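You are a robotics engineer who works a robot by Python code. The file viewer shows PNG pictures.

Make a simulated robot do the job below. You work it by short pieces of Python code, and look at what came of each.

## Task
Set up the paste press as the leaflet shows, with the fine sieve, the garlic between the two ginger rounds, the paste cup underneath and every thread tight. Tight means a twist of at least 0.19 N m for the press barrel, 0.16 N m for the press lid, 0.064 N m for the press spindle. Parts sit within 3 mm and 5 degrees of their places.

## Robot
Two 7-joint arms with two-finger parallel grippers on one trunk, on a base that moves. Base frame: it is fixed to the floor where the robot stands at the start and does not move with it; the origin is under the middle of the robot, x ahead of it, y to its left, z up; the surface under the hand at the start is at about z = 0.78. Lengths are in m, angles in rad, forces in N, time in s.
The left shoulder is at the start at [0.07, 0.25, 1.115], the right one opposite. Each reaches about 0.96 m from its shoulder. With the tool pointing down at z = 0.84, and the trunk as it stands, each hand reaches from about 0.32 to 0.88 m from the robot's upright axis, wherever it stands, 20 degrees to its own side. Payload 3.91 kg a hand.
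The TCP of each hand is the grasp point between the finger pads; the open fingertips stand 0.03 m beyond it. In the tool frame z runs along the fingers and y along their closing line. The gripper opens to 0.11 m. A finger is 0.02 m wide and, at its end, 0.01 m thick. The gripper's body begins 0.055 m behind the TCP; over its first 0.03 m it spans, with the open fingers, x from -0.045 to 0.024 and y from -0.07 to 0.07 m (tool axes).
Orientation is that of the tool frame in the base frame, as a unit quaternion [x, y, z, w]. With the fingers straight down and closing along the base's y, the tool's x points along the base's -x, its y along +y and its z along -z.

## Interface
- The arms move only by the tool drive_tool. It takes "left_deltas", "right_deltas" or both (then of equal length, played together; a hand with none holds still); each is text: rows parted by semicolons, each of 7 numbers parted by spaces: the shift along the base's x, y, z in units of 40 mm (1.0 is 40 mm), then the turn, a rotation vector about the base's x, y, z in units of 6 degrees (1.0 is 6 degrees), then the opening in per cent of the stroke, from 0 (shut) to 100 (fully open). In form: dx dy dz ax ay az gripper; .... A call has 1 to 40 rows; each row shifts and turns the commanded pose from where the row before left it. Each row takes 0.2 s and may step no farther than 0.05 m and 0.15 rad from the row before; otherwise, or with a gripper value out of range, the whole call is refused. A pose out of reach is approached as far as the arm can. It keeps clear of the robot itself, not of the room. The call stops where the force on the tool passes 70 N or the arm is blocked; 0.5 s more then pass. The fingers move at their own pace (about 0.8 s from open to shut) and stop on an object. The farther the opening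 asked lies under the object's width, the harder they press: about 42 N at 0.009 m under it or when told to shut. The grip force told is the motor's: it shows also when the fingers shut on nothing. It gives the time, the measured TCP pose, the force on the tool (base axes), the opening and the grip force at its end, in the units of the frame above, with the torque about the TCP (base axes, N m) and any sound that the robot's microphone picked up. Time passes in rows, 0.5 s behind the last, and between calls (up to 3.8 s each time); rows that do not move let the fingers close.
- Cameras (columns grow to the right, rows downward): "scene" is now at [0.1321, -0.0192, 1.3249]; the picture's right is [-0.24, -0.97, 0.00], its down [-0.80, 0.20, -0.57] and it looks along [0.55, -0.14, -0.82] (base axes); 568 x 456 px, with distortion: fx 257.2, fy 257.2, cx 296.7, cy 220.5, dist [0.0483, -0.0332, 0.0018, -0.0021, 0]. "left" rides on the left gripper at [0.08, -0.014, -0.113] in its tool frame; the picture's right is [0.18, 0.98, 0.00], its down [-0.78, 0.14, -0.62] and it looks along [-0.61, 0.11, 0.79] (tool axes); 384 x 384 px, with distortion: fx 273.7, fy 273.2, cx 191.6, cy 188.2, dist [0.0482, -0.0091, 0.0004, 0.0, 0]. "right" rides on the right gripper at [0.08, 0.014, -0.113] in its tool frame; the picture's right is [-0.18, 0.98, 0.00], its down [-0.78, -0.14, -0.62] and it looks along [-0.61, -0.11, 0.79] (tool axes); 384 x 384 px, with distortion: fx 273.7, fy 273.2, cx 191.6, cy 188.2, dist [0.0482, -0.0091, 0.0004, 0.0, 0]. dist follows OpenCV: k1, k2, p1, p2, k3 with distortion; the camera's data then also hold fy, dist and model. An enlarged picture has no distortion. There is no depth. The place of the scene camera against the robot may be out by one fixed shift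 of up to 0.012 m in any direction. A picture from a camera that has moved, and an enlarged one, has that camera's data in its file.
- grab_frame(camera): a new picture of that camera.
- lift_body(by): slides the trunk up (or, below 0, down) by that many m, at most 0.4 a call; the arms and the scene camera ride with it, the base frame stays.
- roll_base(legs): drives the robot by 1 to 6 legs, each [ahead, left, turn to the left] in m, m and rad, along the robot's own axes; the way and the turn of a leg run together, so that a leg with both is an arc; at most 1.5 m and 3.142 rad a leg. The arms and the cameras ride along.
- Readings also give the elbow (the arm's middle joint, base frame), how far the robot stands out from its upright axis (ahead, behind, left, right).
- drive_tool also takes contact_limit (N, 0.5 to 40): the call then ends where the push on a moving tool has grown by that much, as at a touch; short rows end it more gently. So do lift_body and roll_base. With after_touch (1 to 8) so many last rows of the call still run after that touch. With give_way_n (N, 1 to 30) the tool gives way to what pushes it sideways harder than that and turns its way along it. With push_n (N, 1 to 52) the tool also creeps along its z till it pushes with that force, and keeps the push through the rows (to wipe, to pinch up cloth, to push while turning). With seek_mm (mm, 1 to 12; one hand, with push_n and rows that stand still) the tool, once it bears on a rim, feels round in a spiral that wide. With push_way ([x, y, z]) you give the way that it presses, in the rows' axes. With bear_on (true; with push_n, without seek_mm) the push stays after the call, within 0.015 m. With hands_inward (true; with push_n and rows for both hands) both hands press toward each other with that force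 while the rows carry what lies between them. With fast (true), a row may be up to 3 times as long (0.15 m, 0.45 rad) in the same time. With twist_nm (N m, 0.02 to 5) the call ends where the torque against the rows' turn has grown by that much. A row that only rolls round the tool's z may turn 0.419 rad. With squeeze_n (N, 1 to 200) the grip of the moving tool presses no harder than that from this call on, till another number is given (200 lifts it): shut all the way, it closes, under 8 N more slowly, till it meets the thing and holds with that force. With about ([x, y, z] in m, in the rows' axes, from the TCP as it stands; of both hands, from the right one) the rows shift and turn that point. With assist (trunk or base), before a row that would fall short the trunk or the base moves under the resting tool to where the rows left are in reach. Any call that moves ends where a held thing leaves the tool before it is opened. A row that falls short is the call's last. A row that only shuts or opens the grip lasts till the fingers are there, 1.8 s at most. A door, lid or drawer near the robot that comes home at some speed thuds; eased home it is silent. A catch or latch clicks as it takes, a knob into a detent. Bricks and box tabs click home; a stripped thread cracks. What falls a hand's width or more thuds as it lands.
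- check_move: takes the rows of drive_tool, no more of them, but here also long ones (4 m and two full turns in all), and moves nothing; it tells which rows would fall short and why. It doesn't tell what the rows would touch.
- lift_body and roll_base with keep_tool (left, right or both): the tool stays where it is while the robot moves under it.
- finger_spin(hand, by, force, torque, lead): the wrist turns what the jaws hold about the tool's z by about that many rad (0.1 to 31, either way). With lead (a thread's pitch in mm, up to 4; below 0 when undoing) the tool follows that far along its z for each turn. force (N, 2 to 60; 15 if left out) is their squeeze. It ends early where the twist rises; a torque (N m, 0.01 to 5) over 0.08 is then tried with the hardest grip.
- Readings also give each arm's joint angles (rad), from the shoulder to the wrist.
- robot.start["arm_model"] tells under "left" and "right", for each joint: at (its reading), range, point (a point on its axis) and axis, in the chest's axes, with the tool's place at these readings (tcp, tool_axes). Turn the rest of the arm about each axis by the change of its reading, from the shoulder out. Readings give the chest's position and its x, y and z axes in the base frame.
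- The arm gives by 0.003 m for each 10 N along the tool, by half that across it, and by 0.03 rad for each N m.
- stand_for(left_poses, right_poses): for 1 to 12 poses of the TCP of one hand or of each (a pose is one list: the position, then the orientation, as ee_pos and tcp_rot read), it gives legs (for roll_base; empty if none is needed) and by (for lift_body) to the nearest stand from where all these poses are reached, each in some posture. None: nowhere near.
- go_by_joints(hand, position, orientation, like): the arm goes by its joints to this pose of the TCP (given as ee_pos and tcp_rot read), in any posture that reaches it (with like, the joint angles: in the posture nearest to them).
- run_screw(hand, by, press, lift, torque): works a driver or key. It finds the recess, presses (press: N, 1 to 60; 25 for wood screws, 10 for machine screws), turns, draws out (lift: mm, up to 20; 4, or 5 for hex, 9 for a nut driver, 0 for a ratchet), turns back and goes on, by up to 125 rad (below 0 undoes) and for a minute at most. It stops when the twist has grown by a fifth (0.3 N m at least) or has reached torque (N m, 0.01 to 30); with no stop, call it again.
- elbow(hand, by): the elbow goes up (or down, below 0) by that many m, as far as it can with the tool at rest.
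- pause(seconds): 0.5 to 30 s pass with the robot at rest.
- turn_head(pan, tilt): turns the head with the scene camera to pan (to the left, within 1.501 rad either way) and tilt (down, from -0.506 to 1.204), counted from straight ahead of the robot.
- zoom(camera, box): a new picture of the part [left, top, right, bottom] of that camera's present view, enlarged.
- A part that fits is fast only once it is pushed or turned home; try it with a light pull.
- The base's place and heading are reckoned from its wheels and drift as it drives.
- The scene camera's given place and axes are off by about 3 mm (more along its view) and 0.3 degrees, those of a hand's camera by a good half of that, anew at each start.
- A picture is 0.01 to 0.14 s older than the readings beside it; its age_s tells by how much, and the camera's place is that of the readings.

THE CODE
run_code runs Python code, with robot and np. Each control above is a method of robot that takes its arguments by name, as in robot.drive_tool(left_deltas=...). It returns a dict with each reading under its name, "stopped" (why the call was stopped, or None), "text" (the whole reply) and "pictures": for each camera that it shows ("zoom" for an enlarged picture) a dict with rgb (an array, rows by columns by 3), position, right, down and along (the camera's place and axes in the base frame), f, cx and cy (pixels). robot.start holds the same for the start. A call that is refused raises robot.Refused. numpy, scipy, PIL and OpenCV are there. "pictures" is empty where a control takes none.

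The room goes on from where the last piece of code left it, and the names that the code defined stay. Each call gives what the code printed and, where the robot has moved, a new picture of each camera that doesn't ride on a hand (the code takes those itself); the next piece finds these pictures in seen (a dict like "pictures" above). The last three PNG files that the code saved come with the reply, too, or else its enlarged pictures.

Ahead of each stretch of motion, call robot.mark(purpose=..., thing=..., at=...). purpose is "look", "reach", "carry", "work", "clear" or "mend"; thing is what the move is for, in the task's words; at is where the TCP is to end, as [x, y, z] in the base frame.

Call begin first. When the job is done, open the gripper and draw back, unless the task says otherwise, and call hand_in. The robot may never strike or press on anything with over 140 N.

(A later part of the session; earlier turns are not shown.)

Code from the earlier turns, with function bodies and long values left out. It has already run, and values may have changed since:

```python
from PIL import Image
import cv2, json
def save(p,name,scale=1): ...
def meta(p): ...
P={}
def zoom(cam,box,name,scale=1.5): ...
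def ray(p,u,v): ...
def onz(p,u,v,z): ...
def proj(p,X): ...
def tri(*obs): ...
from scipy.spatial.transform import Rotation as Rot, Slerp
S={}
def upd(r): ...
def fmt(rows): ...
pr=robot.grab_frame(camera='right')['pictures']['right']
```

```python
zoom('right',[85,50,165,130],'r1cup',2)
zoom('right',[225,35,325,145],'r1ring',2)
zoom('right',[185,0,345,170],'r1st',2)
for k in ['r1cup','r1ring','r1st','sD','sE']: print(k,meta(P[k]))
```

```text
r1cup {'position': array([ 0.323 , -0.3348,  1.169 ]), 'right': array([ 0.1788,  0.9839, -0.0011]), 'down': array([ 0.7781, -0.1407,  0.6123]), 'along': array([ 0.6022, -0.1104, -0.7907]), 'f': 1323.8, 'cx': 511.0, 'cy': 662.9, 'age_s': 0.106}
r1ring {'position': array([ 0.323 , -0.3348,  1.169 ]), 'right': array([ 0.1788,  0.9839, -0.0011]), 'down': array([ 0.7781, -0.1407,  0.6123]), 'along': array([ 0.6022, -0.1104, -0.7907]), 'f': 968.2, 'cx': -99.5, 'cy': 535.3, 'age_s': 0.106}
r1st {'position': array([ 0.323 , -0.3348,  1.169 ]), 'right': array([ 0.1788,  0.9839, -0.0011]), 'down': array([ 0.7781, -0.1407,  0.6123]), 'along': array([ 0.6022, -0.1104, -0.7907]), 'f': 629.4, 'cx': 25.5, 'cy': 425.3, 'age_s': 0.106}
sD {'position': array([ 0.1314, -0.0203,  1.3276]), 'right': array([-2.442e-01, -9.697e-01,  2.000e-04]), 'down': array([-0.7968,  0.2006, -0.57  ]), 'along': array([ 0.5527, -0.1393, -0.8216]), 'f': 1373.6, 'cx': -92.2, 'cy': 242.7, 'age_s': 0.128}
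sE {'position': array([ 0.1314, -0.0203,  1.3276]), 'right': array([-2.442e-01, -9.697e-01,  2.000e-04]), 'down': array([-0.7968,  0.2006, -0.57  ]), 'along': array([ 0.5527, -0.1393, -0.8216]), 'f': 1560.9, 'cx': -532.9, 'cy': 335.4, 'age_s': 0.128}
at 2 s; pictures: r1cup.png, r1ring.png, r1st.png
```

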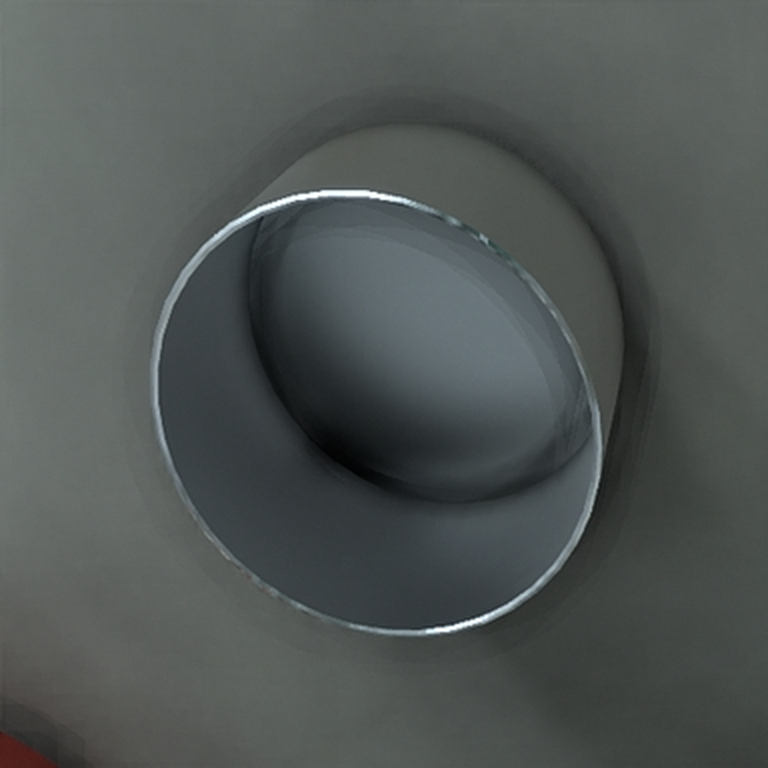

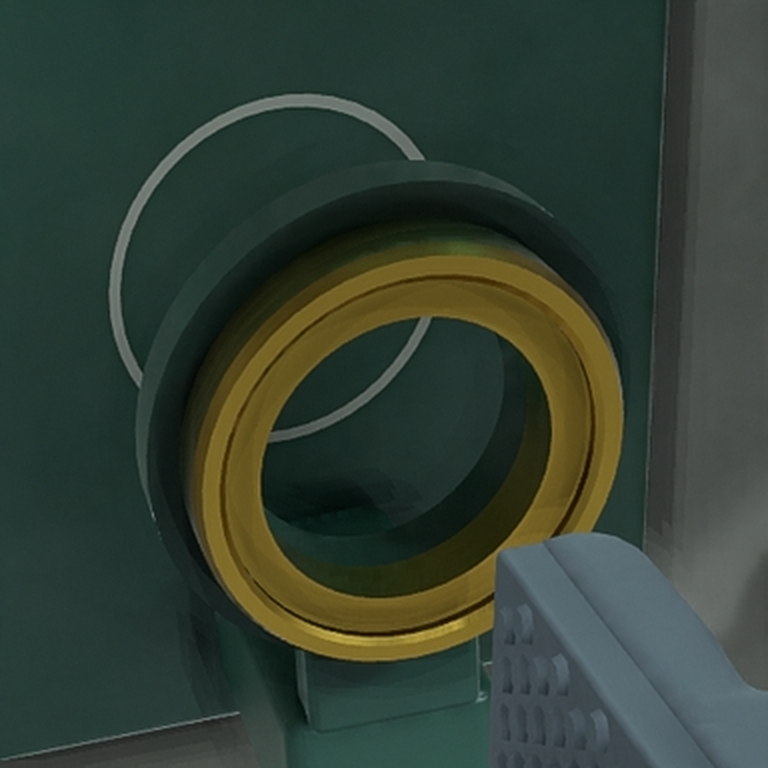

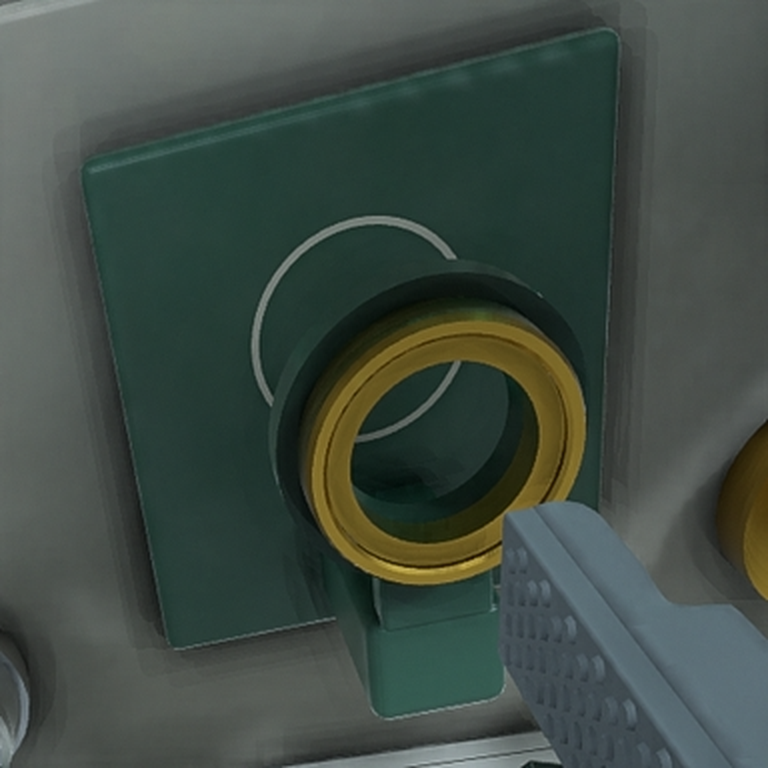

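```python
from scipy.optimize import least_squares
from scipy.ndimage import map_coordinates, gaussian_filter
def U(pts,s=2): return (np.array(pts,float)+0.5)/s-0.5
def shifted(p,off):
    q=dict(p); q['position']=np.array(p['position'])+off; return q
def circ_res(p,pts,c,r):
    out=[]
    for u,v in pts:
        X=onz(p,u,v,c[2]); out.append(np.hypot(*(X[:2]-c[:2]))-r)
    return np.array(out)
def fitc(obs,z=None,r=None,init=(0.45,-0.1,0.82,0.025),verbose=True):
    def un(x):
        return np.array([x[0],x[1],x[2] if z is None else z]),(x[3] if r is None else r)
    def f(x):
        c,rr=un(x); return np.concatenate([circ_res(p,pts,c,rr) for p,pts in obs]+[[1e-6*(x[2]-init[2]),1e-6*(x[3]-init[3])]])
    p,pts=obs[0]; m=np.mean([onz(p,u,v,init[2] if z is None else z) for u,v in pts],0)
    s=least_squares(f,[m[0],m[1],init[2],init[3]],x_scale=0.001,loss='soft_l1',f_scale=0.0003)
    c,rr=un(s.x)
    if verbose: print('c',np.round(c,4),'r',round(rr,4),'rms mm',round(1000*np.sqrt(np.mean(s.fun**2)),2))
    return c,rr
def circ(c,r,n=72,a0=0,a1=2*np.pi):
    a=np.linspace(a0,a1,n); return np.stack([c[0]+r*np.cos(a),c[1]+r*np.sin(a),np.full(n,c[2])],1)
def overlay(p,items,name,s=2):
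    im=cv2.resize(np.asarray(p['rgb']).astype(np.uint8),None,fx=s,fy=s,interpolation=cv2.INTER_CUBIC)
    cols=[(255,0,0),(0,255,255),(255,0,255),(0,255,0),(255,255,0),(80,80,255)]
    for i,X in enumerate(items):
        q=(proj(p,X)+0.5)*s-0.5
        for u,v in q:
            if abs(u)<5000 and abs(v)<5000: cv2.circle(im,(int(round(u)),int(round(v))),1,cols[i%6],-1)
    Image.fromarray(im).save(name)
# inner hole at the recess floor
h_r1=U([(435,316),(520,346),(552,420),(520,510),(450,572),(365,597),(290,565),(261,485),(290,395),(360,335)])
h_r0=U([(288,399),(350,413),(390,460),(398,500),(221,455),(245,412),(240,515),(290,556)])
h_s=U([(527,298),(555,250),(612,232),(690,255),(731,320),(705,373),(645,390),(570,366)])
print('hole'); c,r=fitc([(P['r1ring'],h_r1),(P['r0a'],h_r0)]); print(fitc([(P['sD'],h_s)],r=r,init=(0,0,.9,r)))
w_r1=U([(298,100),(380,121),(418,158),(200,137),(135,212),(115,295),(138,383),(280,436),(370,398),(427,320)])
w_r0=U([(385,236),(460,262),(508,345),(473,415),(330,259),(309,298)])
w_s=U([(478,461),(425,484),(402,545),(440,625),(550,669),(630,641),(659,575),(640,520)])
print('white'); c2,r2=fitc([(P['r1ring'],w_r1),(P['r0a'],w_r0)]); fitc([(P['sD'],w_s)],r=r2,init=(0,0,.8,r2))
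cup_r=U([(345,190),(450,215),(550,303),(603,450),(560,572),(420,636),(290,603),(195,520),(152,380),(215,237)])
cup_s=U([(550,463),(650,486),(720,545),(744,610),(715,671),(640,691),(550,668),(480,615),(449,545),(480,486)])
print('cup'); fitc([(P['r1cup'],cup_r),(P['sE'],cup_s)])
fitc([(P['r1ring'],h_r1),(P['sD'],h_s)]);fitc([(P['r1ring'],w_r1),(P['sD'],w_s)])
```

```text
hole
c [ 0.4409 -0.2665  0.8895] r 0.021 rms mm 1.23
c [ 0.4372 -0.273   0.8761] r 0.021 rms mm 0.13
(array([ 0.43718873, -0.27297891,  0.87613408]), np.float64(0.021036081625042672))
white
c [ 0.4413 -0.2669  0.7946] r 0.0301 rms mm 0.63
c [ 0.4357 -0.2712  0.7835] r 0.0301 rms mm 0.32
cup
c [ 0.4231 -0.4484  0.8068] r 0.0295 rms mm 3.7
c [ 0.4417 -0.2656  0.8829] r 0.0217 rms mm 4.56
c [ 0.4409 -0.2667  0.7926] r 0.0303 rms mm 4.57
at 2 s; pictures: none, as the robot has not moved
```

```python
def snap(p,c,r,w=3,n=90,a0=0,a1=2*np.pi,thr=3,sign=0,ridge=False,sig=0.8):
    "edge points near the projected circle; sign=+1: brighter outward"
    im=np.asarray(p['rgb']).astype(float); im=np.stack([gaussian_filter(im[...,k],sig) for k in range(3)],-1)
    X=circ(c,r,n,a0,a1); q=proj(p,X)
    X2=circ(c,r,n,a0+1e-3,a1+1e-3); t=proj(p,X2)-q; t/=np.linalg.norm(t,axis=1)[:,None]
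    nrm=np.stack([t[:,1],-t[:,0]],1); cc=proj(p,c)[0]
    nrm*=np.sign(np.sum(nrm*(q-cc),1))[:,None]
    s=np.arange(-w-1,w+1.01,0.25); out=[]
    for qi,ni in zip(q,nrm):
        pts=qi+s[:,None]*ni
        if pts.min()<1 or pts[:,0].max()>im.shape[1]-2 or pts[:,1].max()>im.shape[0]-2: continue
        prof=np.stack([map_coordinates(im[...,k],[pts[:,1],pts[:,0]],order=1) for k in range(3)],1)
        if ridge:
            g=prof.mean(1); g=g-np.linspace(g[0],g[-1],len(g)); g=g*(1 if sign>=0 else -1)
            k=np.argmax(g)
            if g[k]<thr: continue
            m=g>0.5*g[k]; ss=np.sum(s[m]*g[m])/np.sum(g[m]); out.append(qi+ss*ni); continue
        d=np.gradient(prof,0.25,axis=0); g=np.linalg.norm(d,axis=1)/np.sqrt(3)
        if sign: g=g*(np.sign(d.sum(1))==sign)
        g[:4]=0;g[-4:]=0
        k=np.argmax(g)
        if g[k]<thr or k<=4 or k>=len(g)-5: continue
        lo=k;hi=k
        while lo>0 and g[lo-1]>0.7*g[k]: lo-=1
        while hi<len(g)-1 and g[hi+1]>0.7*g[k]: hi+=1
        ss=np.sum(s[lo:hi+1]*g[lo:hi+1])/np.sum(g[lo:hi+1]); out.append(qi+ss*ni)
    return np.array(out)
def refine(p,pts,z,w=3,it=2,tol=0.0005,**kw):
    c,r=fitc([(p,pts)],z=z,verbose=False)
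    for i in range(it):
        e=snap(p,c,r,w=w,**kw); c,r=fitc([(p,e)],z=z,verbose=False,init=(0,0,z,r))
        res=circ_res(p,e,c,r); e=e[np.abs(res)<tol]; c,r=fitc([(p,e)],z=z,verbose=False,init=(0,0,z,r))
    print(len(e),'pts c',np.round(c,4),'r %.4f'%r,'rms %.2f'%(1000*np.std(circ_res(p,e,c,r))))
    return e
E={}
E['hole']=[('r1ring',refine(P['r1ring'],h_r1,0.889)),('r0a',refine(P['r0a'],h_r0[:6],0.889)),('sD',refine(P['sD'],h_s,0.877))]
E['white']=[('r1ring',refine(P['r1ring'],w_r1,0.794,ridge=True,thr=25,w=5)),('r0a',refine(P['r0a'],w_r0,0.794,ridge=True,thr=25,w=4)),('sD',refine(P['sD'],w_s,0.783,ridge=True,thr=25,w=4))]
E['cup']=[('r1cup',refine(P['r1cup'],cup_r,0.83,ridge=True,thr=15,w=4)),('sE',refine(P['sE'],cup_s,0.82,ridge=True,thr=15,w=4))]
for k in('hole','white'): fitc([(P[n],e) for n,e in E[k][:2]])
```

```text
90 pts c [ 0.4408 -0.2664  0.889 ] r 0.0210 rms 0.03
74 pts c [ 0.4423 -0.2675  0.889 ] r 0.0210 rms 0.05
90 pts c [ 0.4366 -0.272   0.877 ] r 0.0210 rms 0.04
63 pts c [ 0.4407 -0.2669  0.794 ] r 0.0300 rms 0.07
55 pts c [ 0.4424 -0.2678  0.794 ] r 0.0300 rms 0.04
69 pts c [ 0.4359 -0.2714  0.783 ] r 0.0301 rms 0.04
84 pts c [ 0.4226 -0.4374  0.83  ] r 0.0281 rms 0.10
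80 pts c [ 0.4142 -0.438   0.82  ] r 0.0283 rms 0.10
c [ 0.4406 -0.2668  0.8904] r 0.0208 rms mm 0.51
c [ 0.4412 -0.2672  0.7946] r 0.0298 rms mm 0.6
at 2 s; pictures: none, as the robot has not moved
```

```python
OFF=np.array([0.0053,0.0045,0.0115])
def sc(n): return shifted(P[n],OFF)
zoom('left',[120,5,190,75],'l0p',2)
# barrel top outer, tumbler top outer, lid top, lid boss, wheel
bt_r=U([(177,695),(205,632),(275,604),(345,625),(378,690),(350,745),(200,745)])
bt_s=U([(541,140),(570,87),(645,61),(720,85),(755,142),(735,195),(640,222),(570,195)])
tt_r=U([(80,385),(125,272),(245,222),(370,270),(416,375),(375,492),(245,548),(125,495)])
tt_s=U([(633,320),(680,235),(775,206),(875,238),(919,320),(880,400),(780,433),(680,405)])
for nm,a,b,z in(('barrel top',bt_r,bt_s,0.89),('tumbler',tt_r,tt_s,0.95)):
    c,r=fitc([(P['r0b'],a),(sc('sC'),b)],init=(0,0,z,.025))
    ea=refine(P['r0b'],a,c[2],w=2);eb=refine(sc('sC'),b,c[2],w=2)
    print(nm); fitc([(P['r0b'],ea),(sc('sC'),eb)],init=(0,0,z,.025)); E[nm]=[('r0b',ea),('sC',eb)]
lb_r=U([(343,255),(360,212),(400,195),(430,208),(437,235),(420,275),(380,296),(352,283)])
lb_s=U([(244,712),(262,677),(292,668),(325,680),(340,712),(325,742),(292,753),(258,742)])
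lt_r=U([(259,255),(300,150),(400,106),(470,130),(493,200),(455,295),(345,354),(285,328)])
lt_s=U([(177,745),(215,662),(300,628),(385,662),(417,735),(385,808),(295,843),(210,815)])
for nm,a,b,z in(('lid boss',lb_r,lb_s,0.81),('lid top',lt_r,lt_s,0.8)):
    c,r=fitc([(P['r0c'],a),(sc('sC'),b)],init=(0,0,z,.025))
    ea=refine(P['r0c'],a,c[2],w=2,thr=1.5);eb=refine(sc('sC'),b,c[2],w=2,thr=1.5)
    print(nm); fitc([(P['r0c'],ea),(sc('sC'),eb)],init=(0,0,z,.025)); E[nm]=[('r0c',ea),('sC',eb)]
```

```text
c [ 0.5202 -0.1178  0.8895] r 0.0273 rms mm 0.44
75 pts c [ 0.5198 -0.1181  0.8895] r 0.0271 rms 0.07
88 pts c [ 0.5204 -0.1176  0.8895] r 0.0272 rms 0.10
barrel top
c [ 0.5206 -0.1179  0.889 ] r 0.0273 rms mm 0.26
c [ 0.4091 -0.1157  0.9581] r 0.0291 rms mm 0.44
88 pts c [ 0.4087 -0.116   0.9581] r 0.0290 rms 0.04
90 pts c [ 0.4092 -0.1155  0.9581] r 0.0292 rms 0.05
tumbler
c [ 0.409  -0.1157  0.9582] r 0.0291 rms mm 0.27
c [ 0.4247 -0.0011  0.8088] r 0.0121 rms mm 0.66
90 pts c [ 0.4244 -0.0018  0.8088] r 0.0120 rms 0.07
90 pts c [ 4.254e-01 -2.000e-04  8.088e-01] r 0.0121 rms 0.06
lid boss
c [ 4.254e-01 -8.000e-04  8.077e-01] r 0.0121 rms mm 0.65
c [ 0.425  -0.001   0.7955] r 0.0309 rms mm 0.8
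89 pts c [ 0.4246 -0.0016  0.7955] r 0.0306 rms 0.09
90 pts c [ 4.259e-01 -2.000e-04  7.955e-01] r 0.0308 rms 0.09
lid top
c [ 0.4255 -0.0008  0.795 ] r 0.0307 rms mm 0.66
at 2 s; pictures: l0p.png
```

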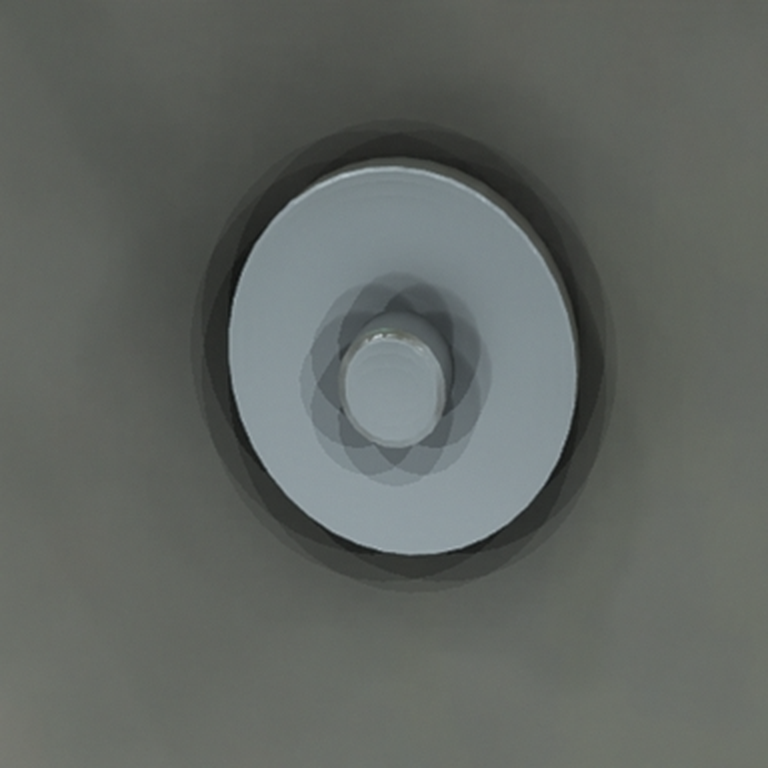

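```python
pd_l=U([(229,340),(270,215),(395,166),(510,215),(578,375),(540,500),(415,555),(285,490)])
pd_s=U([(239,260),(285,192),(375,161),(430,180),(448,220),(410,285),(315,317),(260,298)])
c,r=fitc([(P['l0p'],pd_l),(sc('sA'),pd_s)],init=(0,0,.79,.025))
ea=refine(P['l0p'],pd_l,c[2],w=2,sign=-1);eb=refine(sc('sA'),pd_s,c[2],w=2,sign=-1)
fitc([(P['l0p'],ea),(sc('sA'),eb)],init=(0,0,.79,.025)); E['piston']=[('l0p',ea),('sA',eb)]
print('piston knob top',tri((P['l0p'],*U((393,389))),(sc('sA'),*U((322,191)))))
# coarse sieve centre hole
print('coarse',tri((P['r0c'],*U((730,626))),(sc('sA'),*U((536,512)))))
print('wheel knob top',tri((P['r0b'],*U((554,520))),(sc('sC'),*U((307,372)))))
print('board corner',tri((P['r0c'],*U((470,540))),(sc('sA'),*U((942,620)))))
print('plate corner',tri((P['r0c'],*U((540,309))),(sc('sB'),*U((718,312)))))
print('plunger disc',tri((P['r0'],*U((604,381))),(P['l0'],*U((119,34))),(sc('sA'),*U((949,156)))))
print('plunger knob',tri((P['l0'],*U((0,72))),(shifted(P['z2'],OFF),238,44)))
print('stand corner FL',tri((P['r0a'],*U((556,72))),(P['r1st'],*U((612,34))),(sc('sD'),*U((356,845)))))
print('stand corner FR',tri((P['r0a'],*U((108,192))),(P['r1st'],*U((88,168))),(sc('sD'),*U((905,697)))))
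print('stand corner BL',onz(P['r0a'],*U((704,540)),0.794),'BR',onz(P['r1st'],*U((171,648)),0.794))
print('post top BL',tri((P['r0a'],*U((497,680))),(P['r1st'],*U((503,697))),(sc('sD'),*U((404,108)))))
print('post top BR',tri((P['r1st'],*U((375,717))),(sc('sD'),*U((532,84)))))
print('post top FL',tri((P['r0a'],*U((458,603))),(P['r1st'],*U((497,607))),(sc('sD'),*U((452,200)))))
print('leaflet BL',tri((P['r0b'],*U((489,668))),(sc('sC'),*U((335,229)))))
print('leaflet BR',tri((P['r1'],*U((372,456),2.5)),(sc('sE'),*U((248,125)))))
print('lid knob (other)',tri((P['r0a'],*U((65,742))),(P['r1'],*U((408,433),2.5)),(sc('sE'),*U((256,126)))))
```

```text
c [0.6613 0.1579 0.7926] r 0.0233 rms mm 0.51
90 pts c [0.6612 0.1582 0.7926] r 0.0232 rms 0.04
90 pts c [0.6614 0.1578 0.7926] r 0.0233 rms 0.10
c [0.6613 0.158  0.7926] r 0.0233 rms mm 0.17
piston knob top (array([0.6614378 , 0.1578869 , 0.80810371]), [np.float64(0.0005974463807530673), np.float64(0.0005974463807530669)])
coarse (array([0.56252918, 0.11586384, 0.80268151]), [np.float64(0.0011175958997336677), np.float64(0.0011175958997336466)])
wheel knob top (array([ 0.52954952, -0.02254429,  0.80648024]), [np.float64(0.0010398363118095668), np.float64(0.0010398363118096028)])
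board corner (array([0.52603883, 0.03752917, 0.78590761]), [np.float64(0.0012881973635480617), np.float64(0.0012881973635481033)])
plate corner (array([0.45597428, 0.04984641, 0.78528457]), [np.float64(0.00046811273013271776), np.float64(0.0004681127301329129)])
plunger disc (array([0.66157576, 0.01955243, 0.78208634]), [np.float64(0.002651850149974122), np.float64(0.0027961633678683082), np.float64(0.001408260339479152)])
plunger knob (array([0.66022442, 0.02228802, 0.95024406]), [np.float64(0.0017705445367928539), np.float64(0.0017705445367928248)])
stand corner FL (array([ 0.38028816, -0.20136335,  0.79193796]), [np.float64(0.0003456043229298202), np.float64(0.0012813768870535668), np.float64(0.0009498024519609175)])
stand corner FR (array([ 0.38611332, -0.33672733,  0.79273849]), [np.float64(0.0012596649877810863), np.float64(0.0010703069746464211), np.float64(0.0001953834491883451)])
stand corner BL [ 0.52835241 -0.19526741  0.794     ] BR [ 0.53108556 -0.33239537  0.794     ]
post top BL (array([ 0.51537168, -0.24751611,  0.87816174]), [np.float64(0.0009020685460495232), np.float64(0.000494401041688769), np.float64(0.0005876280002664659)])
post top BR (array([ 0.51728779, -0.28069321,  0.87498684]), [np.float64(0.0001561544023886641), np.float64(0.00015615440238882653)])
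post top FL (array([ 0.48919648, -0.24952228,  0.87613641]), [np.float64(0.0010912994547204726), np.float64(0.000496343894627615), np.float64(0.0006147337134515595)])
leaflet BL (array([ 0.59803168, -0.0397172 ,  0.78454764]), [np.float64(4.847640883217454e-05), np.float64(4.847640883224837e-05)])
leaflet BR (array([ 0.58434365, -0.45790284,  0.79119025]), [np.float64(0.0001716348825357028), np.float64(0.00017163488253553414)])
lid knob (other) (array([ 0.53934556, -0.41638773,  0.84192632]), [np.float64(0.0012121675817803805), np.float64(0.0019013083459238683), np.float64(0.00223801287510257)])
at 2 s; pictures: none, as the robot has not moved
```

```python
def box(x0,x1,y0,y1,z0,z1,st=0.004):
    pts=[]
    xs=np.linspace(x0,x1,max(2,int((x1-x0)/st)+1));ys=np.linspace(y0,y1,max(2,int((y1-y0)/st)+1));zs=np.linspace(z0,z1,max(2,int((z1-z0)/st)+1))
    for y in(y0,y1):
        for z in(z0,z1): pts+=[(x,y,z) for x in xs]
    for x in(x0,x1):
        for z in(z0,z1): pts+=[(x,y,z) for y in ys]
        for y in(y0,y1): pts+=[(x,y,z) for z in zs]
    return np.array(pts)
def handpts(w,hand='right'):
    s=1 if hand=='right' else -1
    h=w/2
    parts=[box(-.01,.01,h,h+.01,0,.03),box(-.01,.01,-h-.01,-h,0,.03),box(-.012,.012,h,h+.017,-.055,0),box(-.012,.012,-h-.017,-h,-.055,0),
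      box(-.045,.024,-.07,.07,-.085,-.055),box(-.045,.032,-.075,.075,-.125,-.085),
      box(.06,.115,s*.014-.026,s*.014+.026,-.155,-.095)]
    parts+=[np.concatenate([circ((0,0,z),.05,36) for z in(-.125,-.16,-.2,-.24)])]
    return parts
R0=Rot.from_quat(robot.start['right_tcp_rot']);p0=np.array(robot.start['right_ee_pos'])
overlay(sc('z1'),[R0.apply(x)+p0 for x in handpts(.11)],'o1.png')
ph=zoom('scene',[400,20,568,170],'hand2')
overlay(sc('hand2'),[Rot.from_quat(S['right_tcp_rot']).apply(x)+np.array(S['right_ee_pos']) for x in handpts(.11)],'o2.png')
RC=np.array([0.4415,-0.267])
def at(z,c=RC): return np.array([c[0],c[1],z])
def rz(p,pts,c):
    f=lambda x: circ_res(p,pts,at(x[0],c),x[1])
    s=least_squares(f,[0.86,0.03],x_scale=.001); return np.round(s.x,4),round(1000*np.std(s.fun),2)
cs=fitc([(sc('sD'),E['hole'][2][1])],z=0.889)[0]
print('collar bottom',rz(sc('sD'),U([(440,408),(470,460),(550,505),(625,517),(700,503),(760,455)]),cs))
print('collar top',rz(sc('sD'),U([(434,350),(460,415),(530,465),(630,486),(730,462),(780,410),(787,370)]),cs))
print('gold bottom',rz(sc('sD'),U([(478,375),(530,432),(620,463),(700,455),(750,420)]),cs))
print('gold top',rz(sc('sD'),U([(482,280),(520,215),(610,191),(720,220),(780,320),(745,395),(650,417),(540,380)]),cs))
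print('recess',rz(sc('sD'),U([(500,280),(530,228),(610,208),(705,232),(763,320),(730,385),(645,405),(550,370)]),cs))
s1=shifted(seen['scene'],OFF); P['s1']=seen['scene']
for uv in[(146,322),(300,283),(505,234),(155,169),(240,156)]: print('table',uv,np.round(onz(s1,*uv,0.78),3))
print('red',onz(s1,452,189,0.795),'kettle',onz(s1,430,160,0.78))
```

```text
c [ 0.4416 -0.2673  0.889 ] r 0.021 rms mm 0.04
collar bottom (array([0.8647, 0.0364]), np.float64(0.58))
collar top (array([0.875 , 0.0366]), np.float64(1.15))
gold bottom (array([0.8785, 0.0321]), np.float64(0.2))
gold top (array([0.8923, 0.0305]), np.float64(0.45))
recess (array([0.8914, 0.0267]), np.float64(0.48))
table (146, 322) [0.343 0.25  0.78 ]
table (300, 283) [ 0.345 -0.076  0.78 ]
table (505, 234) [ 0.345 -0.611  0.78 ]
table (155, 169) [0.802 0.258 0.78 ]
table (240, 156) [0.799 0.003 0.78 ]
red [ 0.5011327 -0.5540751  0.795    ] kettle [ 0.63489206 -0.57213812  0.78      ]
at 2 s; pictures: o1.png, hand2.png, o2.png
```

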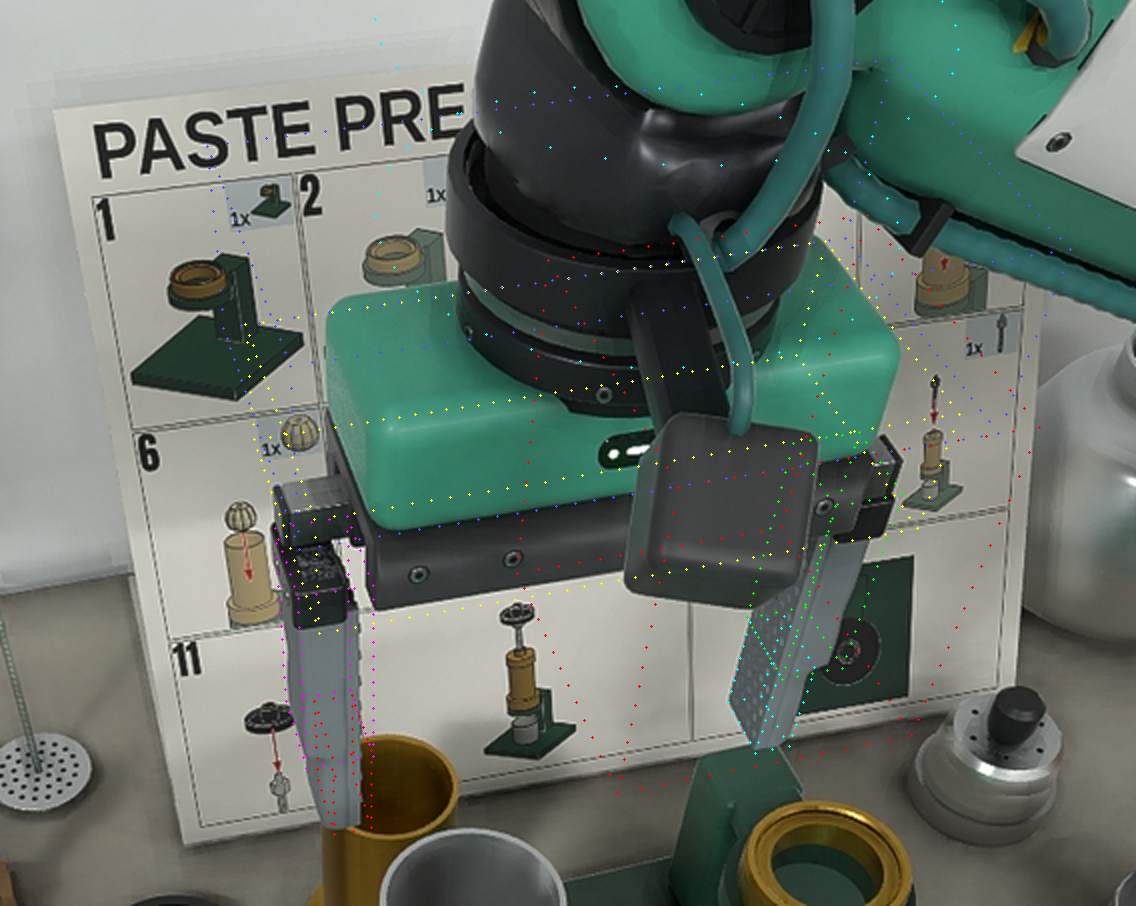

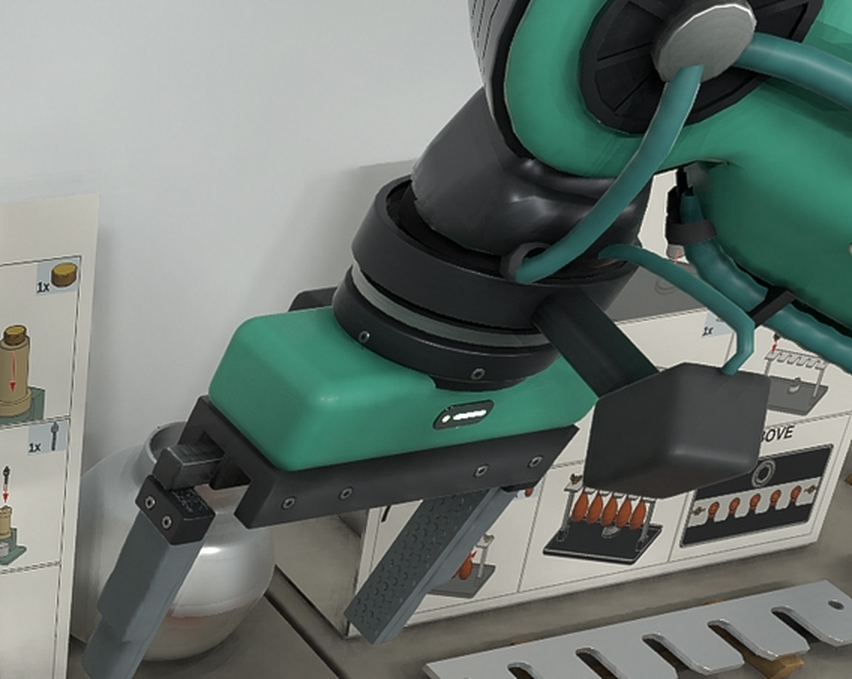

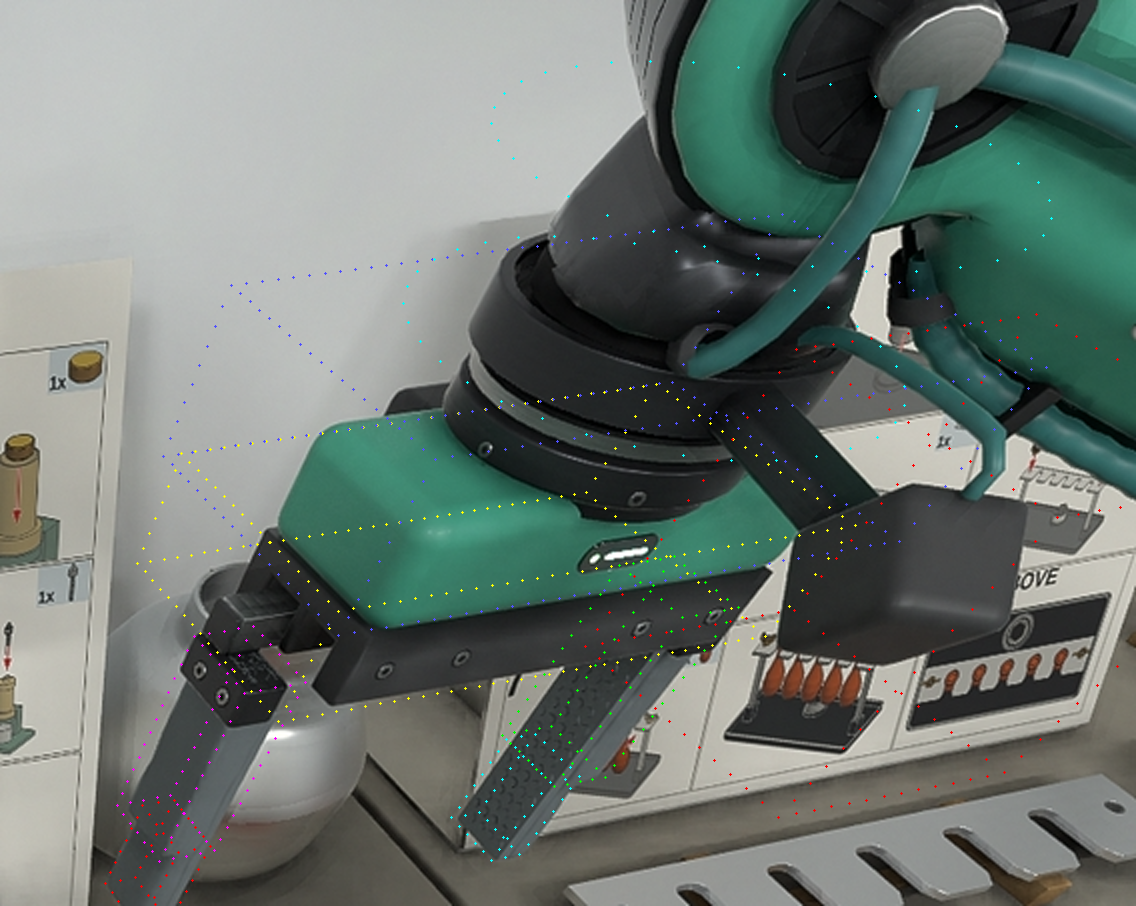

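```python
def cur(h): return np.array(S[h+'_ee_pos'],float),Rot.from_quat(S[h+'_tcp_rot'])
G={'left':100.,'right':100.}
def Rdown(yaw):  # yaw 0: camera toward the robot, fingers closing along y
    return Rot.from_euler('z',yaw,degrees=True)*Rot.from_quat([0,1,0,0])
def Rtilt(head,tilt):  # camera on top, fingers pointing along heading, tilt from straight down
    h=np.radians(head);t=np.radians(tilt)
    z=np.array([np.sin(t)*np.cos(h),np.sin(t)*np.sin(h),-np.cos(t)]);x=np.array([np.cos(t)*np.cos(h),np.cos(t)*np.sin(h),np.sin(t)])
    return Rot.from_matrix(np.stack([x,np.cross(z,x),z],1))
def pct(w): return float(np.clip(w/0.11*100,0,100))
def plan(h,wps,start=None,vp=0.045,vr=0.14,blend=0.04,v0=0.35,v1=0.2):
    "wps: (pos, Rot or None, grip% or None[, blend]); gives the poses row by row"
    p,R=cur(h) if start is None else start[:2]; g=G[h] if start is None else start[2]
    K=[(np.array(p,float),R,g,0)]
    for w in wps: K.append((np.array(w[0],float),K[-1][1] if w[1] is None else w[1],K[-1][2] if w[2] is None else w[2],w[3] if len(w)>3 else blend))
    def mix(a,b,t): return (a[0]+(b[0]-a[0])*t,Rot.from_rotvec((b[1]*a[1].inv()).as_rotvec()*t)*a[1],a[2]+(b[2]-a[2])*t)
    def ln(a,b): return max(np.linalg.norm(a[0]-b[0]),(b[1]*a[1].inv()).magnitude()*0.2,1e-6)
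    D=[K[0][:3]];last=K[0][:3]
    for i in range(1,len(K)):
        if i<len(K)-1:
            A=mix(K[i],K[i-1],min(0.5,K[i][3]/ln(K[i],K[i-1])));B=mix(K[i],K[i+1],min(0.5,K[i][3]/ln(K[i],K[i+1])))
            D+=[mix(last,A,t) for t in np.linspace(0,1,41)[1:]]
            D+=[mix(mix(A,K[i],t),mix(K[i],B,t),t) for t in np.linspace(0,1,21)[1:]];last=B
        else: D+=[mix(last,K[i],t) for t in np.linspace(0,1,41)[1:]]
    ds=np.array([max(np.linalg.norm(b[0]-a[0])/vp,(b[1]*a[1].inv()).magnitude()/vr,1e-7) for a,b in zip(D,D[1:])])
    s=np.concatenate([[0],np.cumsum(ds)]);L=s[-1];m=(s[1:]+s[:-1])/2
    v=np.minimum(1,np.minimum(np.sqrt(v0**2+0.8*m),np.sqrt(v1**2+0.55*(L-m))))
    T=np.concatenate([[0],np.cumsum(ds/v)]);n=max(1,int(np.ceil(T[-1])))
    out=[K[0][:3]]
    for t in np.linspace(0,T[-1],n+1)[1:]:
        j=min(np.searchsorted(T,t)-1,len(D)-2);j=max(j,0);out.append(mix(D[j],D[j+1],min(1,(t-T[j])/(T[j+1]-T[j]))))
    return out
def torows(poses):
    return [list((b[0]-a[0])/0.04)+list(np.degrees((b[1]*a[1].inv()).as_rotvec())/6)+[float(np.clip(b[2],0,100))] for a,b in zip(poses,poses[1:])]
OBS={'tumbler':('c',.409,-.116,.031,.78,.959),'barrel':('c',.5206,-.118,.0275,.78,.89),'flange':('c',.5206,-.118,.038,.78,.80),
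 'plate':('b',.38,.532,-.337,-.195,.78,.794),'post':('b',.488,.518,-.283,-.246,.78,.878),'collar':('c',.4415,-.267,.037,.864,.877),'ring':('c',.4415,-.267,.032,.864,.893),
 'olid':('c',.54,-.416,.038,.78,.845),'red':('c',.501,-.554,.042,.78,.803),'kettle':('c',.66,-.59,.085,.78,.94),'table':('b',.345,.8,-.7,.255,.7,.78),
 'plunger':('c',.661,.02,.009,.78,.957),'spindle':('c',.562,.05,.014,.78,.885),'cup':('c',.424,-.439,.029,.78,.826),'wall':('b',.8,.9,-2,2,0,2),'leaflet':('l',)}
def sdf(o,X):
    if o[0]=='c':
        a=np.hypot(X[:,0]-o[1],X[:,1]-o[2])-o[3];b=np.maximum(o[4]-X[:,2],X[:,2]-o[5]);q=np.stack([a,b],1)
    elif o[0]=='b':
        q=np.stack([np.maximum(o[1+2*k]-X[:,k],X[:,k]-o[2+2*k]) for k in range(3)],1)
    else:
        xb=0.598+(X[:,1]+0.04)*0.033;lean=np.radians(LEAN)
        q=np.stack([-((X[:,0]-xb)*np.cos(lean)-(X[:,2]-.78)*np.sin(lean)),np.maximum(-.46-X[:,1],X[:,1]+.035),X[:,2]-LTOP],1)
    return np.linalg.norm(np.maximum(q,0),axis=1)+np.minimum(q.max(1),0)
def clear(h,poses,skip=(),held=None,wmin=0,show=0.025):
    best={}
    for i in range(len(poses)-1):
        for t in(0.33,0.66,1):
            a,b=poses[i],poses[i+1];p=a[0]+(b[0]-a[0])*t;R=Rot.from_rotvec((b[1]*a[1].inv()).as_rotvec()*t)*a[1]
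            pts=handpts(max(wmin,(a[2]+(b[2]-a[2])*t)*.0011),h)+([held] if held is not None else [])
            lab=np.concatenate([[k]*len(x) for k,x in enumerate(pts)]);X=R.apply(np.concatenate(pts))+p
            for n,o in OBS.items():
                if n in skip: continue
                d=sdf(o,X);k=d.argmin()
                if d[k]<best.get(n,(9,))[0]: best[n]=(d[k],i,['tip','tip','fing','fing','body','green','cam','wrist','held'][lab[k]])
    print('rows',len(poses)-1,'clear:',{n:(round(1000*v[0],1),)+v[1:] for n,v in best.items() if v[0]<show})
# leaflet's lean from its top corners
lfp=sc('lf')
o,d=ray(lfp,*U((52,117)));t=(-0.0397-o[1])/d[1];print('TL by y',o+t*d)
o,d=ray(lfp,*U((1058,5)));t=(-0.461-o[1])/d[1];TR=o+t*d;print('TR by y',TR)
LEAN=np.degrees(np.arctan2(TR[0]-0.584,TR[2]-.78));LTOP=TR[2];print(LEAN,LTOP)
Rc=Rtilt(30,60);zc=Rc.apply([0,0,1])
cupC=np.array([0.424,-0.439,0.807]);gp=cupC-0.014*zc
pre=gp-0.065*zc
mid=Rot.from_rotvec(0.5*(Rc*cur('right')[1].inv()).as_rotvec())*cur('right')[1]
print(np.degrees((Rc*cur('right')[1].inv()).as_rotvec()))
pl1=plan('right',[(pre+[0,0,0.05],Rc,pct(.085),0.05),(pre,Rc,pct(.085))])
clear('right',pl1)
dst=at(0.820)-0.014*zc
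pl2=plan('right',[(gp,Rc,pct(.08))],start=pl1[-1]);clear('right',pl2)
pl3=plan('right',[(gp+[0,0,.022],Rc,pct(.058),.015),(dst+[-0.05,-0.05,.008],Rc,None),(dst+[0,0,.007],Rc,None,0.005),(dst,Rc,pct(.075))],start=(gp,Rc,pct(.058)));clear('right',pl3,skip=['cup'])
print(len(pl1),len(pl2),len(pl3))
print(robot.check_move(right_deltas=fmt(torows(pl1)+torows(pl2)+torows(pl3)))['text'])
```

```text
TL by y [ 0.67599614 -0.0397      1.08116983]
TR by y [ 0.73679902 -0.461       1.04760245]
29.726047311214572 1.047602453073978
[  76.24078059   20.51053397 -132.42938861]
rows 22 clear: {}
rows 3 clear: {'table': (np.float64(10.3), 2, 'tip'), 'cup': (np.float64(11.0), 2, 'tip')}
rows 7 clear: {'plate': (np.float64(9.3), 6, 'tip'), 'post': (np.float64(13.4), 6, 'tip'), 'collar': (np.float64(10.2), 5, 'fing'), 'ring': (np.float64(13.2), 5, 'fing'), 'table': (np.float64(17.0), 0, 'tip')}
23 4 8
every row is in reach
at 2 s; pictures: scene
```

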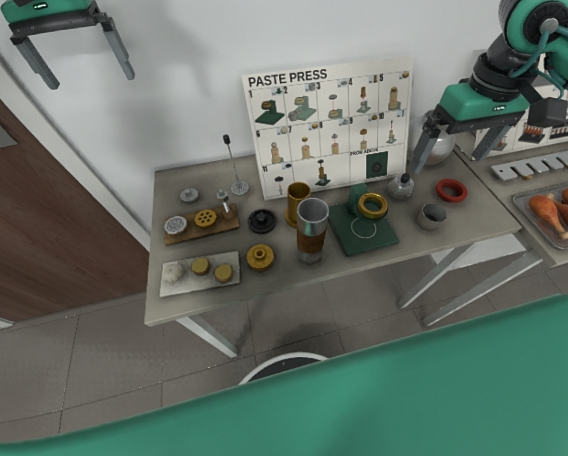

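```python
LEAN=14;LTOP=1.09
def brief(r,hs=('left','right')):
    print('t',r.get('clock'),'stopped:',r.get('stopped'))
    for h in hs: print(h,np.round(r[h+'_ee_pos'],4),np.round(r[h+'_tcp_rot'],4),'F',r[h+'_wrist_force'],'T',r[h+'_ft_torque'],'w',r[h+'_gripper_width'],'ff',r[h+'_finger_force'],'q',r[h+'_joint angles'])
    std=('clock','left_','right_','trunk travel','robot x','stands out','chest','head pan')
    for line in r['text'].split('\n'):
        if not line.startswith(std): print('  |',line)
def run(h,poses,tail=0,**kw):
    rows=torows(poses)+[[0]*6+[poses[-1][2]]]*tail
    r=upd(robot.drive_tool(**{h+'_deltas':fmt(rows)},**kw));G[h]=poses[-1][2];brief(r,(h,))
    p,R=cur(h);print('  err mm',np.round(1000*(p-poses[-1][0]),1),'deg',np.round(np.degrees((R*poses[-1][1].inv()).as_rotvec()),2));return r
def grab(cam,name,scale=2.5):
    p=robot.grab_frame(camera=cam)['pictures'][cam];P[name]=p;save(p,name+'.png',scale);return p
robot.mark(purpose='reach',thing='paste cup',at=list(map(float,gp)))
run('right',pl1)
p=grab('right','r2')
overlay(p,[circ((.424,-.439,.825),.0285),circ((.424,-.439,.78),.0285)],'o1.png')
```

```text
t 7.1 stopped: None
right [ 0.3635 -0.4733  0.8447] [ 0.837  0.223  0.482 -0.132] F [0.1, 1.3, -0.2] T [-0.01, 0.0, 0.02] w 0.0859 ff 0.1 q [1.515, 2.065, -2.093, 2.217, -0.635, 0.269, -1.419]
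  | right joints allow a turn about the tool's z of: [6.109, -2.094]
  err mm [-1.2 -0.1 -1.8] deg [0.28 0.2  0.04]
at 7 s; pictures: scene, r2.png, o1.png
```

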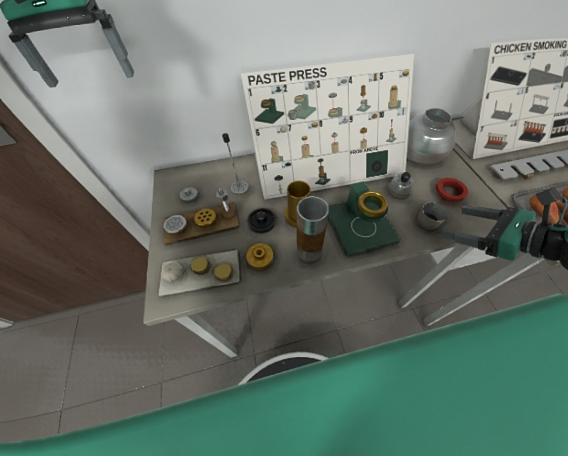

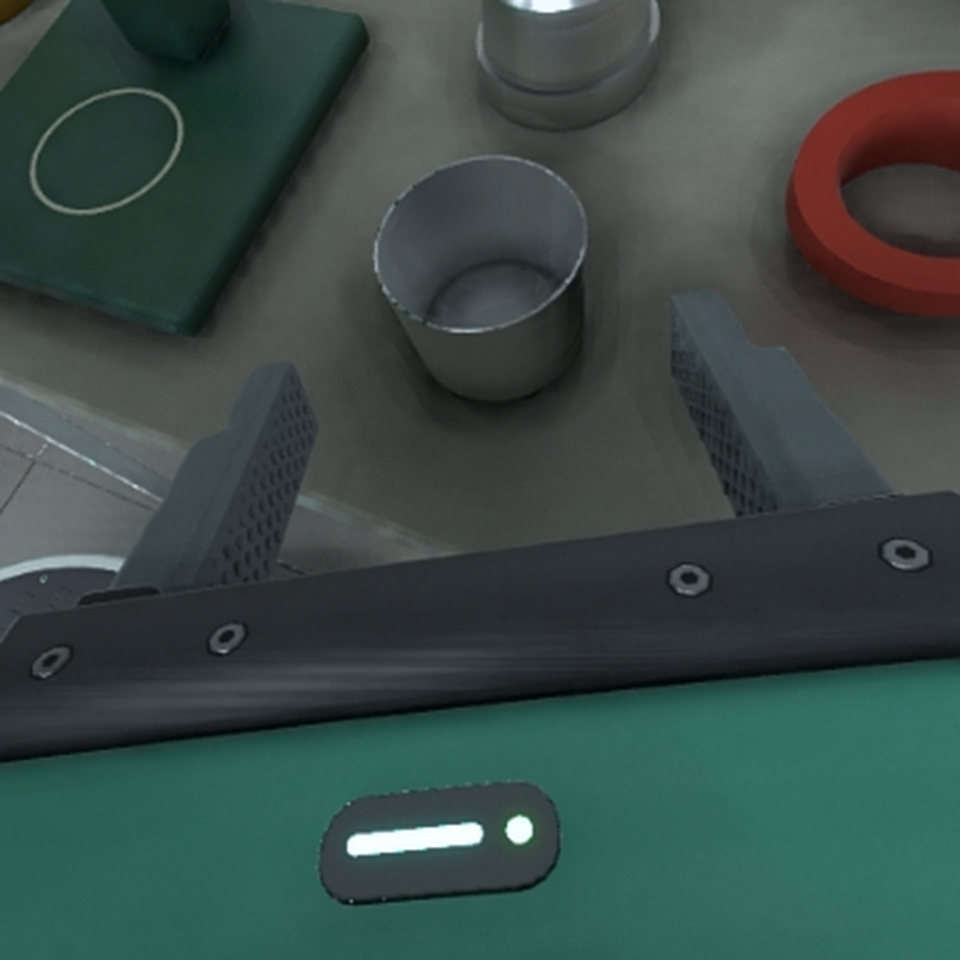

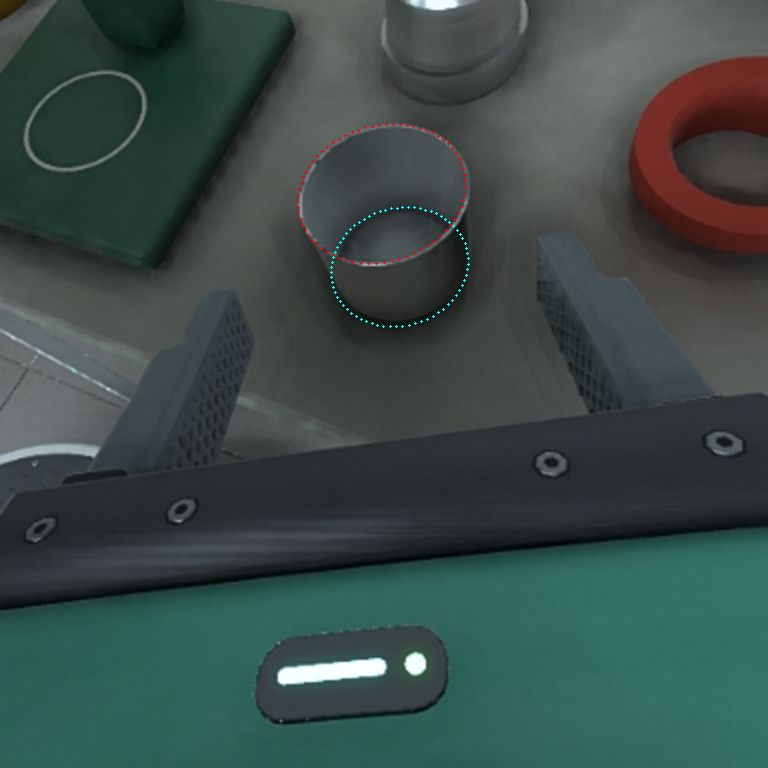

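```python
def refine2(p,c,r,w=3,tol=0.0005,**kw):
    c=np.array(c,float);z=c[2]
    for i in range(3):
        e=snap(p,c,r,w=w if i==0 else max(2,w*0.6),**kw); c,r=fitc([(p,e)],z=z,verbose=False,init=(0,0,z,r))
        e=e[np.abs(circ_res(p,e,c,r))<tol]; c,r=fitc([(p,e)],z=z,verbose=False,init=(0,0,z,r))
    print(len(e),'pts c',np.round(c,4),'r %.4f'%r,'rms %.2f'%(1000*np.std(circ_res(p,e,c,r))))
    return c,r,e
def zoomat(cam,X,half,name,ref,scale=2):
    u,v=proj(ref,X)[0];W,H=(568,456) if cam=='scene' else (384,384)
    hw=half*W/H;u=np.clip(u,hw,W-hw);v=np.clip(v,half,H-half)
    return zoom(cam,[int(u-hw),int(v-half),int(u+hw),int(v+half)],name,scale)
a=zoomat('right',at(.794),45,'r2w',P['r2']);cw,rw,e=refine2(a,at(.794),.03,w=10,ridge=True,thr=25);E['white'].append(('r2w',e))
a=zoomat('right',(.424,-.439,.815),60,'r2c',P['r2']);cc,rc,e=refine2(a,(.424,-.439,.825),.0285,w=6,ridge=True,thr=15);E['cup'].append(('r2c',e))
fitc([(P[n],e) for n,e in E['white'] if n[0]=='r']);fitc([(P[n],e) for n,e in E['cup'] if n[0]=='r'])
```

```text
90 pts c [ 0.4403 -0.2681  0.794 ] r 0.0299 rms 0.05
83 pts c [ 0.4236 -0.4404  0.825 ] r 0.0283 rms 0.11
c [ 0.4411 -0.2669  0.7932] r 0.03 rms mm 0.65
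c [ 0.4247 -0.4395  0.8233] r 0.0286 rms mm 0.15
at 7 s; pictures: r2w.png, r2c.png
```

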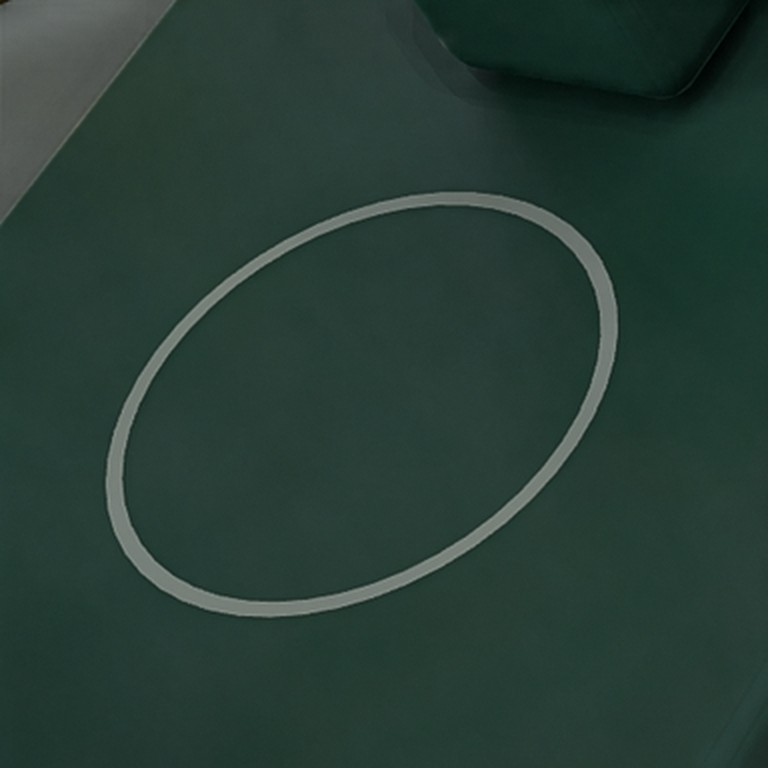

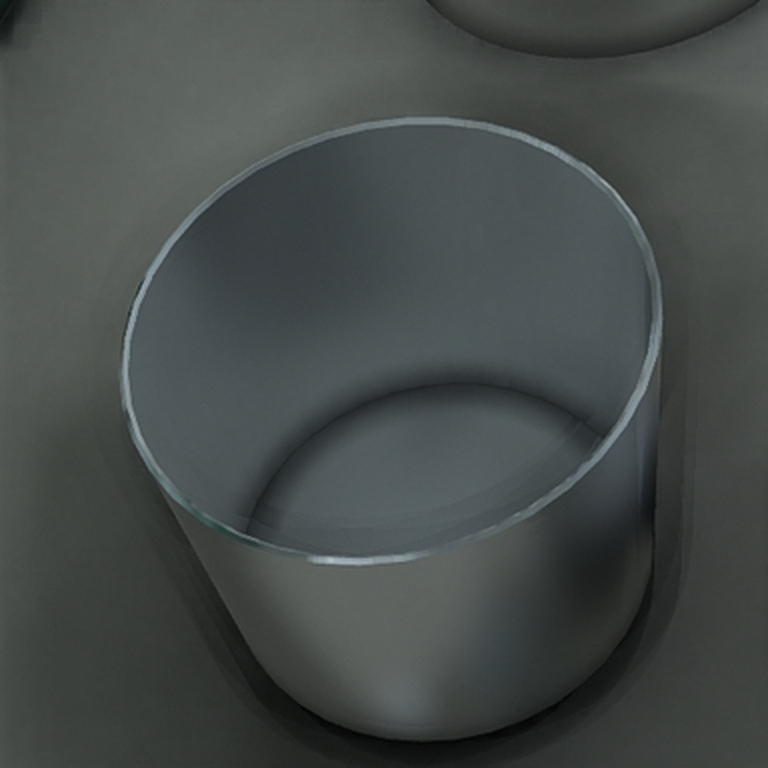

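```python
cupC=np.array([0.4245,-0.4397,0.807]);gp=cupC-0.014*zc
pl=plan('right',[(gp,Rc,pct(.074))],vp=0.025)
clear('right',pl)
pl+= [pl[-1],(gp,Rc,0.)]
run('right',pl,squeeze_n=14)
p=grab('right','r3')
```

```text
rows 5 clear: {'table': (np.float64(10.3), 4, 'tip'), 'cup': (np.float64(7.1), 4, 'tip')}
t 10.0 stopped: None
right [ 0.4152 -0.4451  0.8161] [ 0.836  0.225  0.483 -0.13 ] F [0.2, 0.2, -0.3] T [-0.01, -0.01, 0.03] w 0.0565 ff 11.3 q [1.613, 1.869, -2.243, 2.168, -0.604, 0.105, -1.428]
  | right joints allow a turn about the tool's z of: [6.283, -2.269]
  err mm [1.2 0.7 2.1] deg [ 0.02 -0.03  0.13]
at 10 s; pictures: scene, r3.png
```

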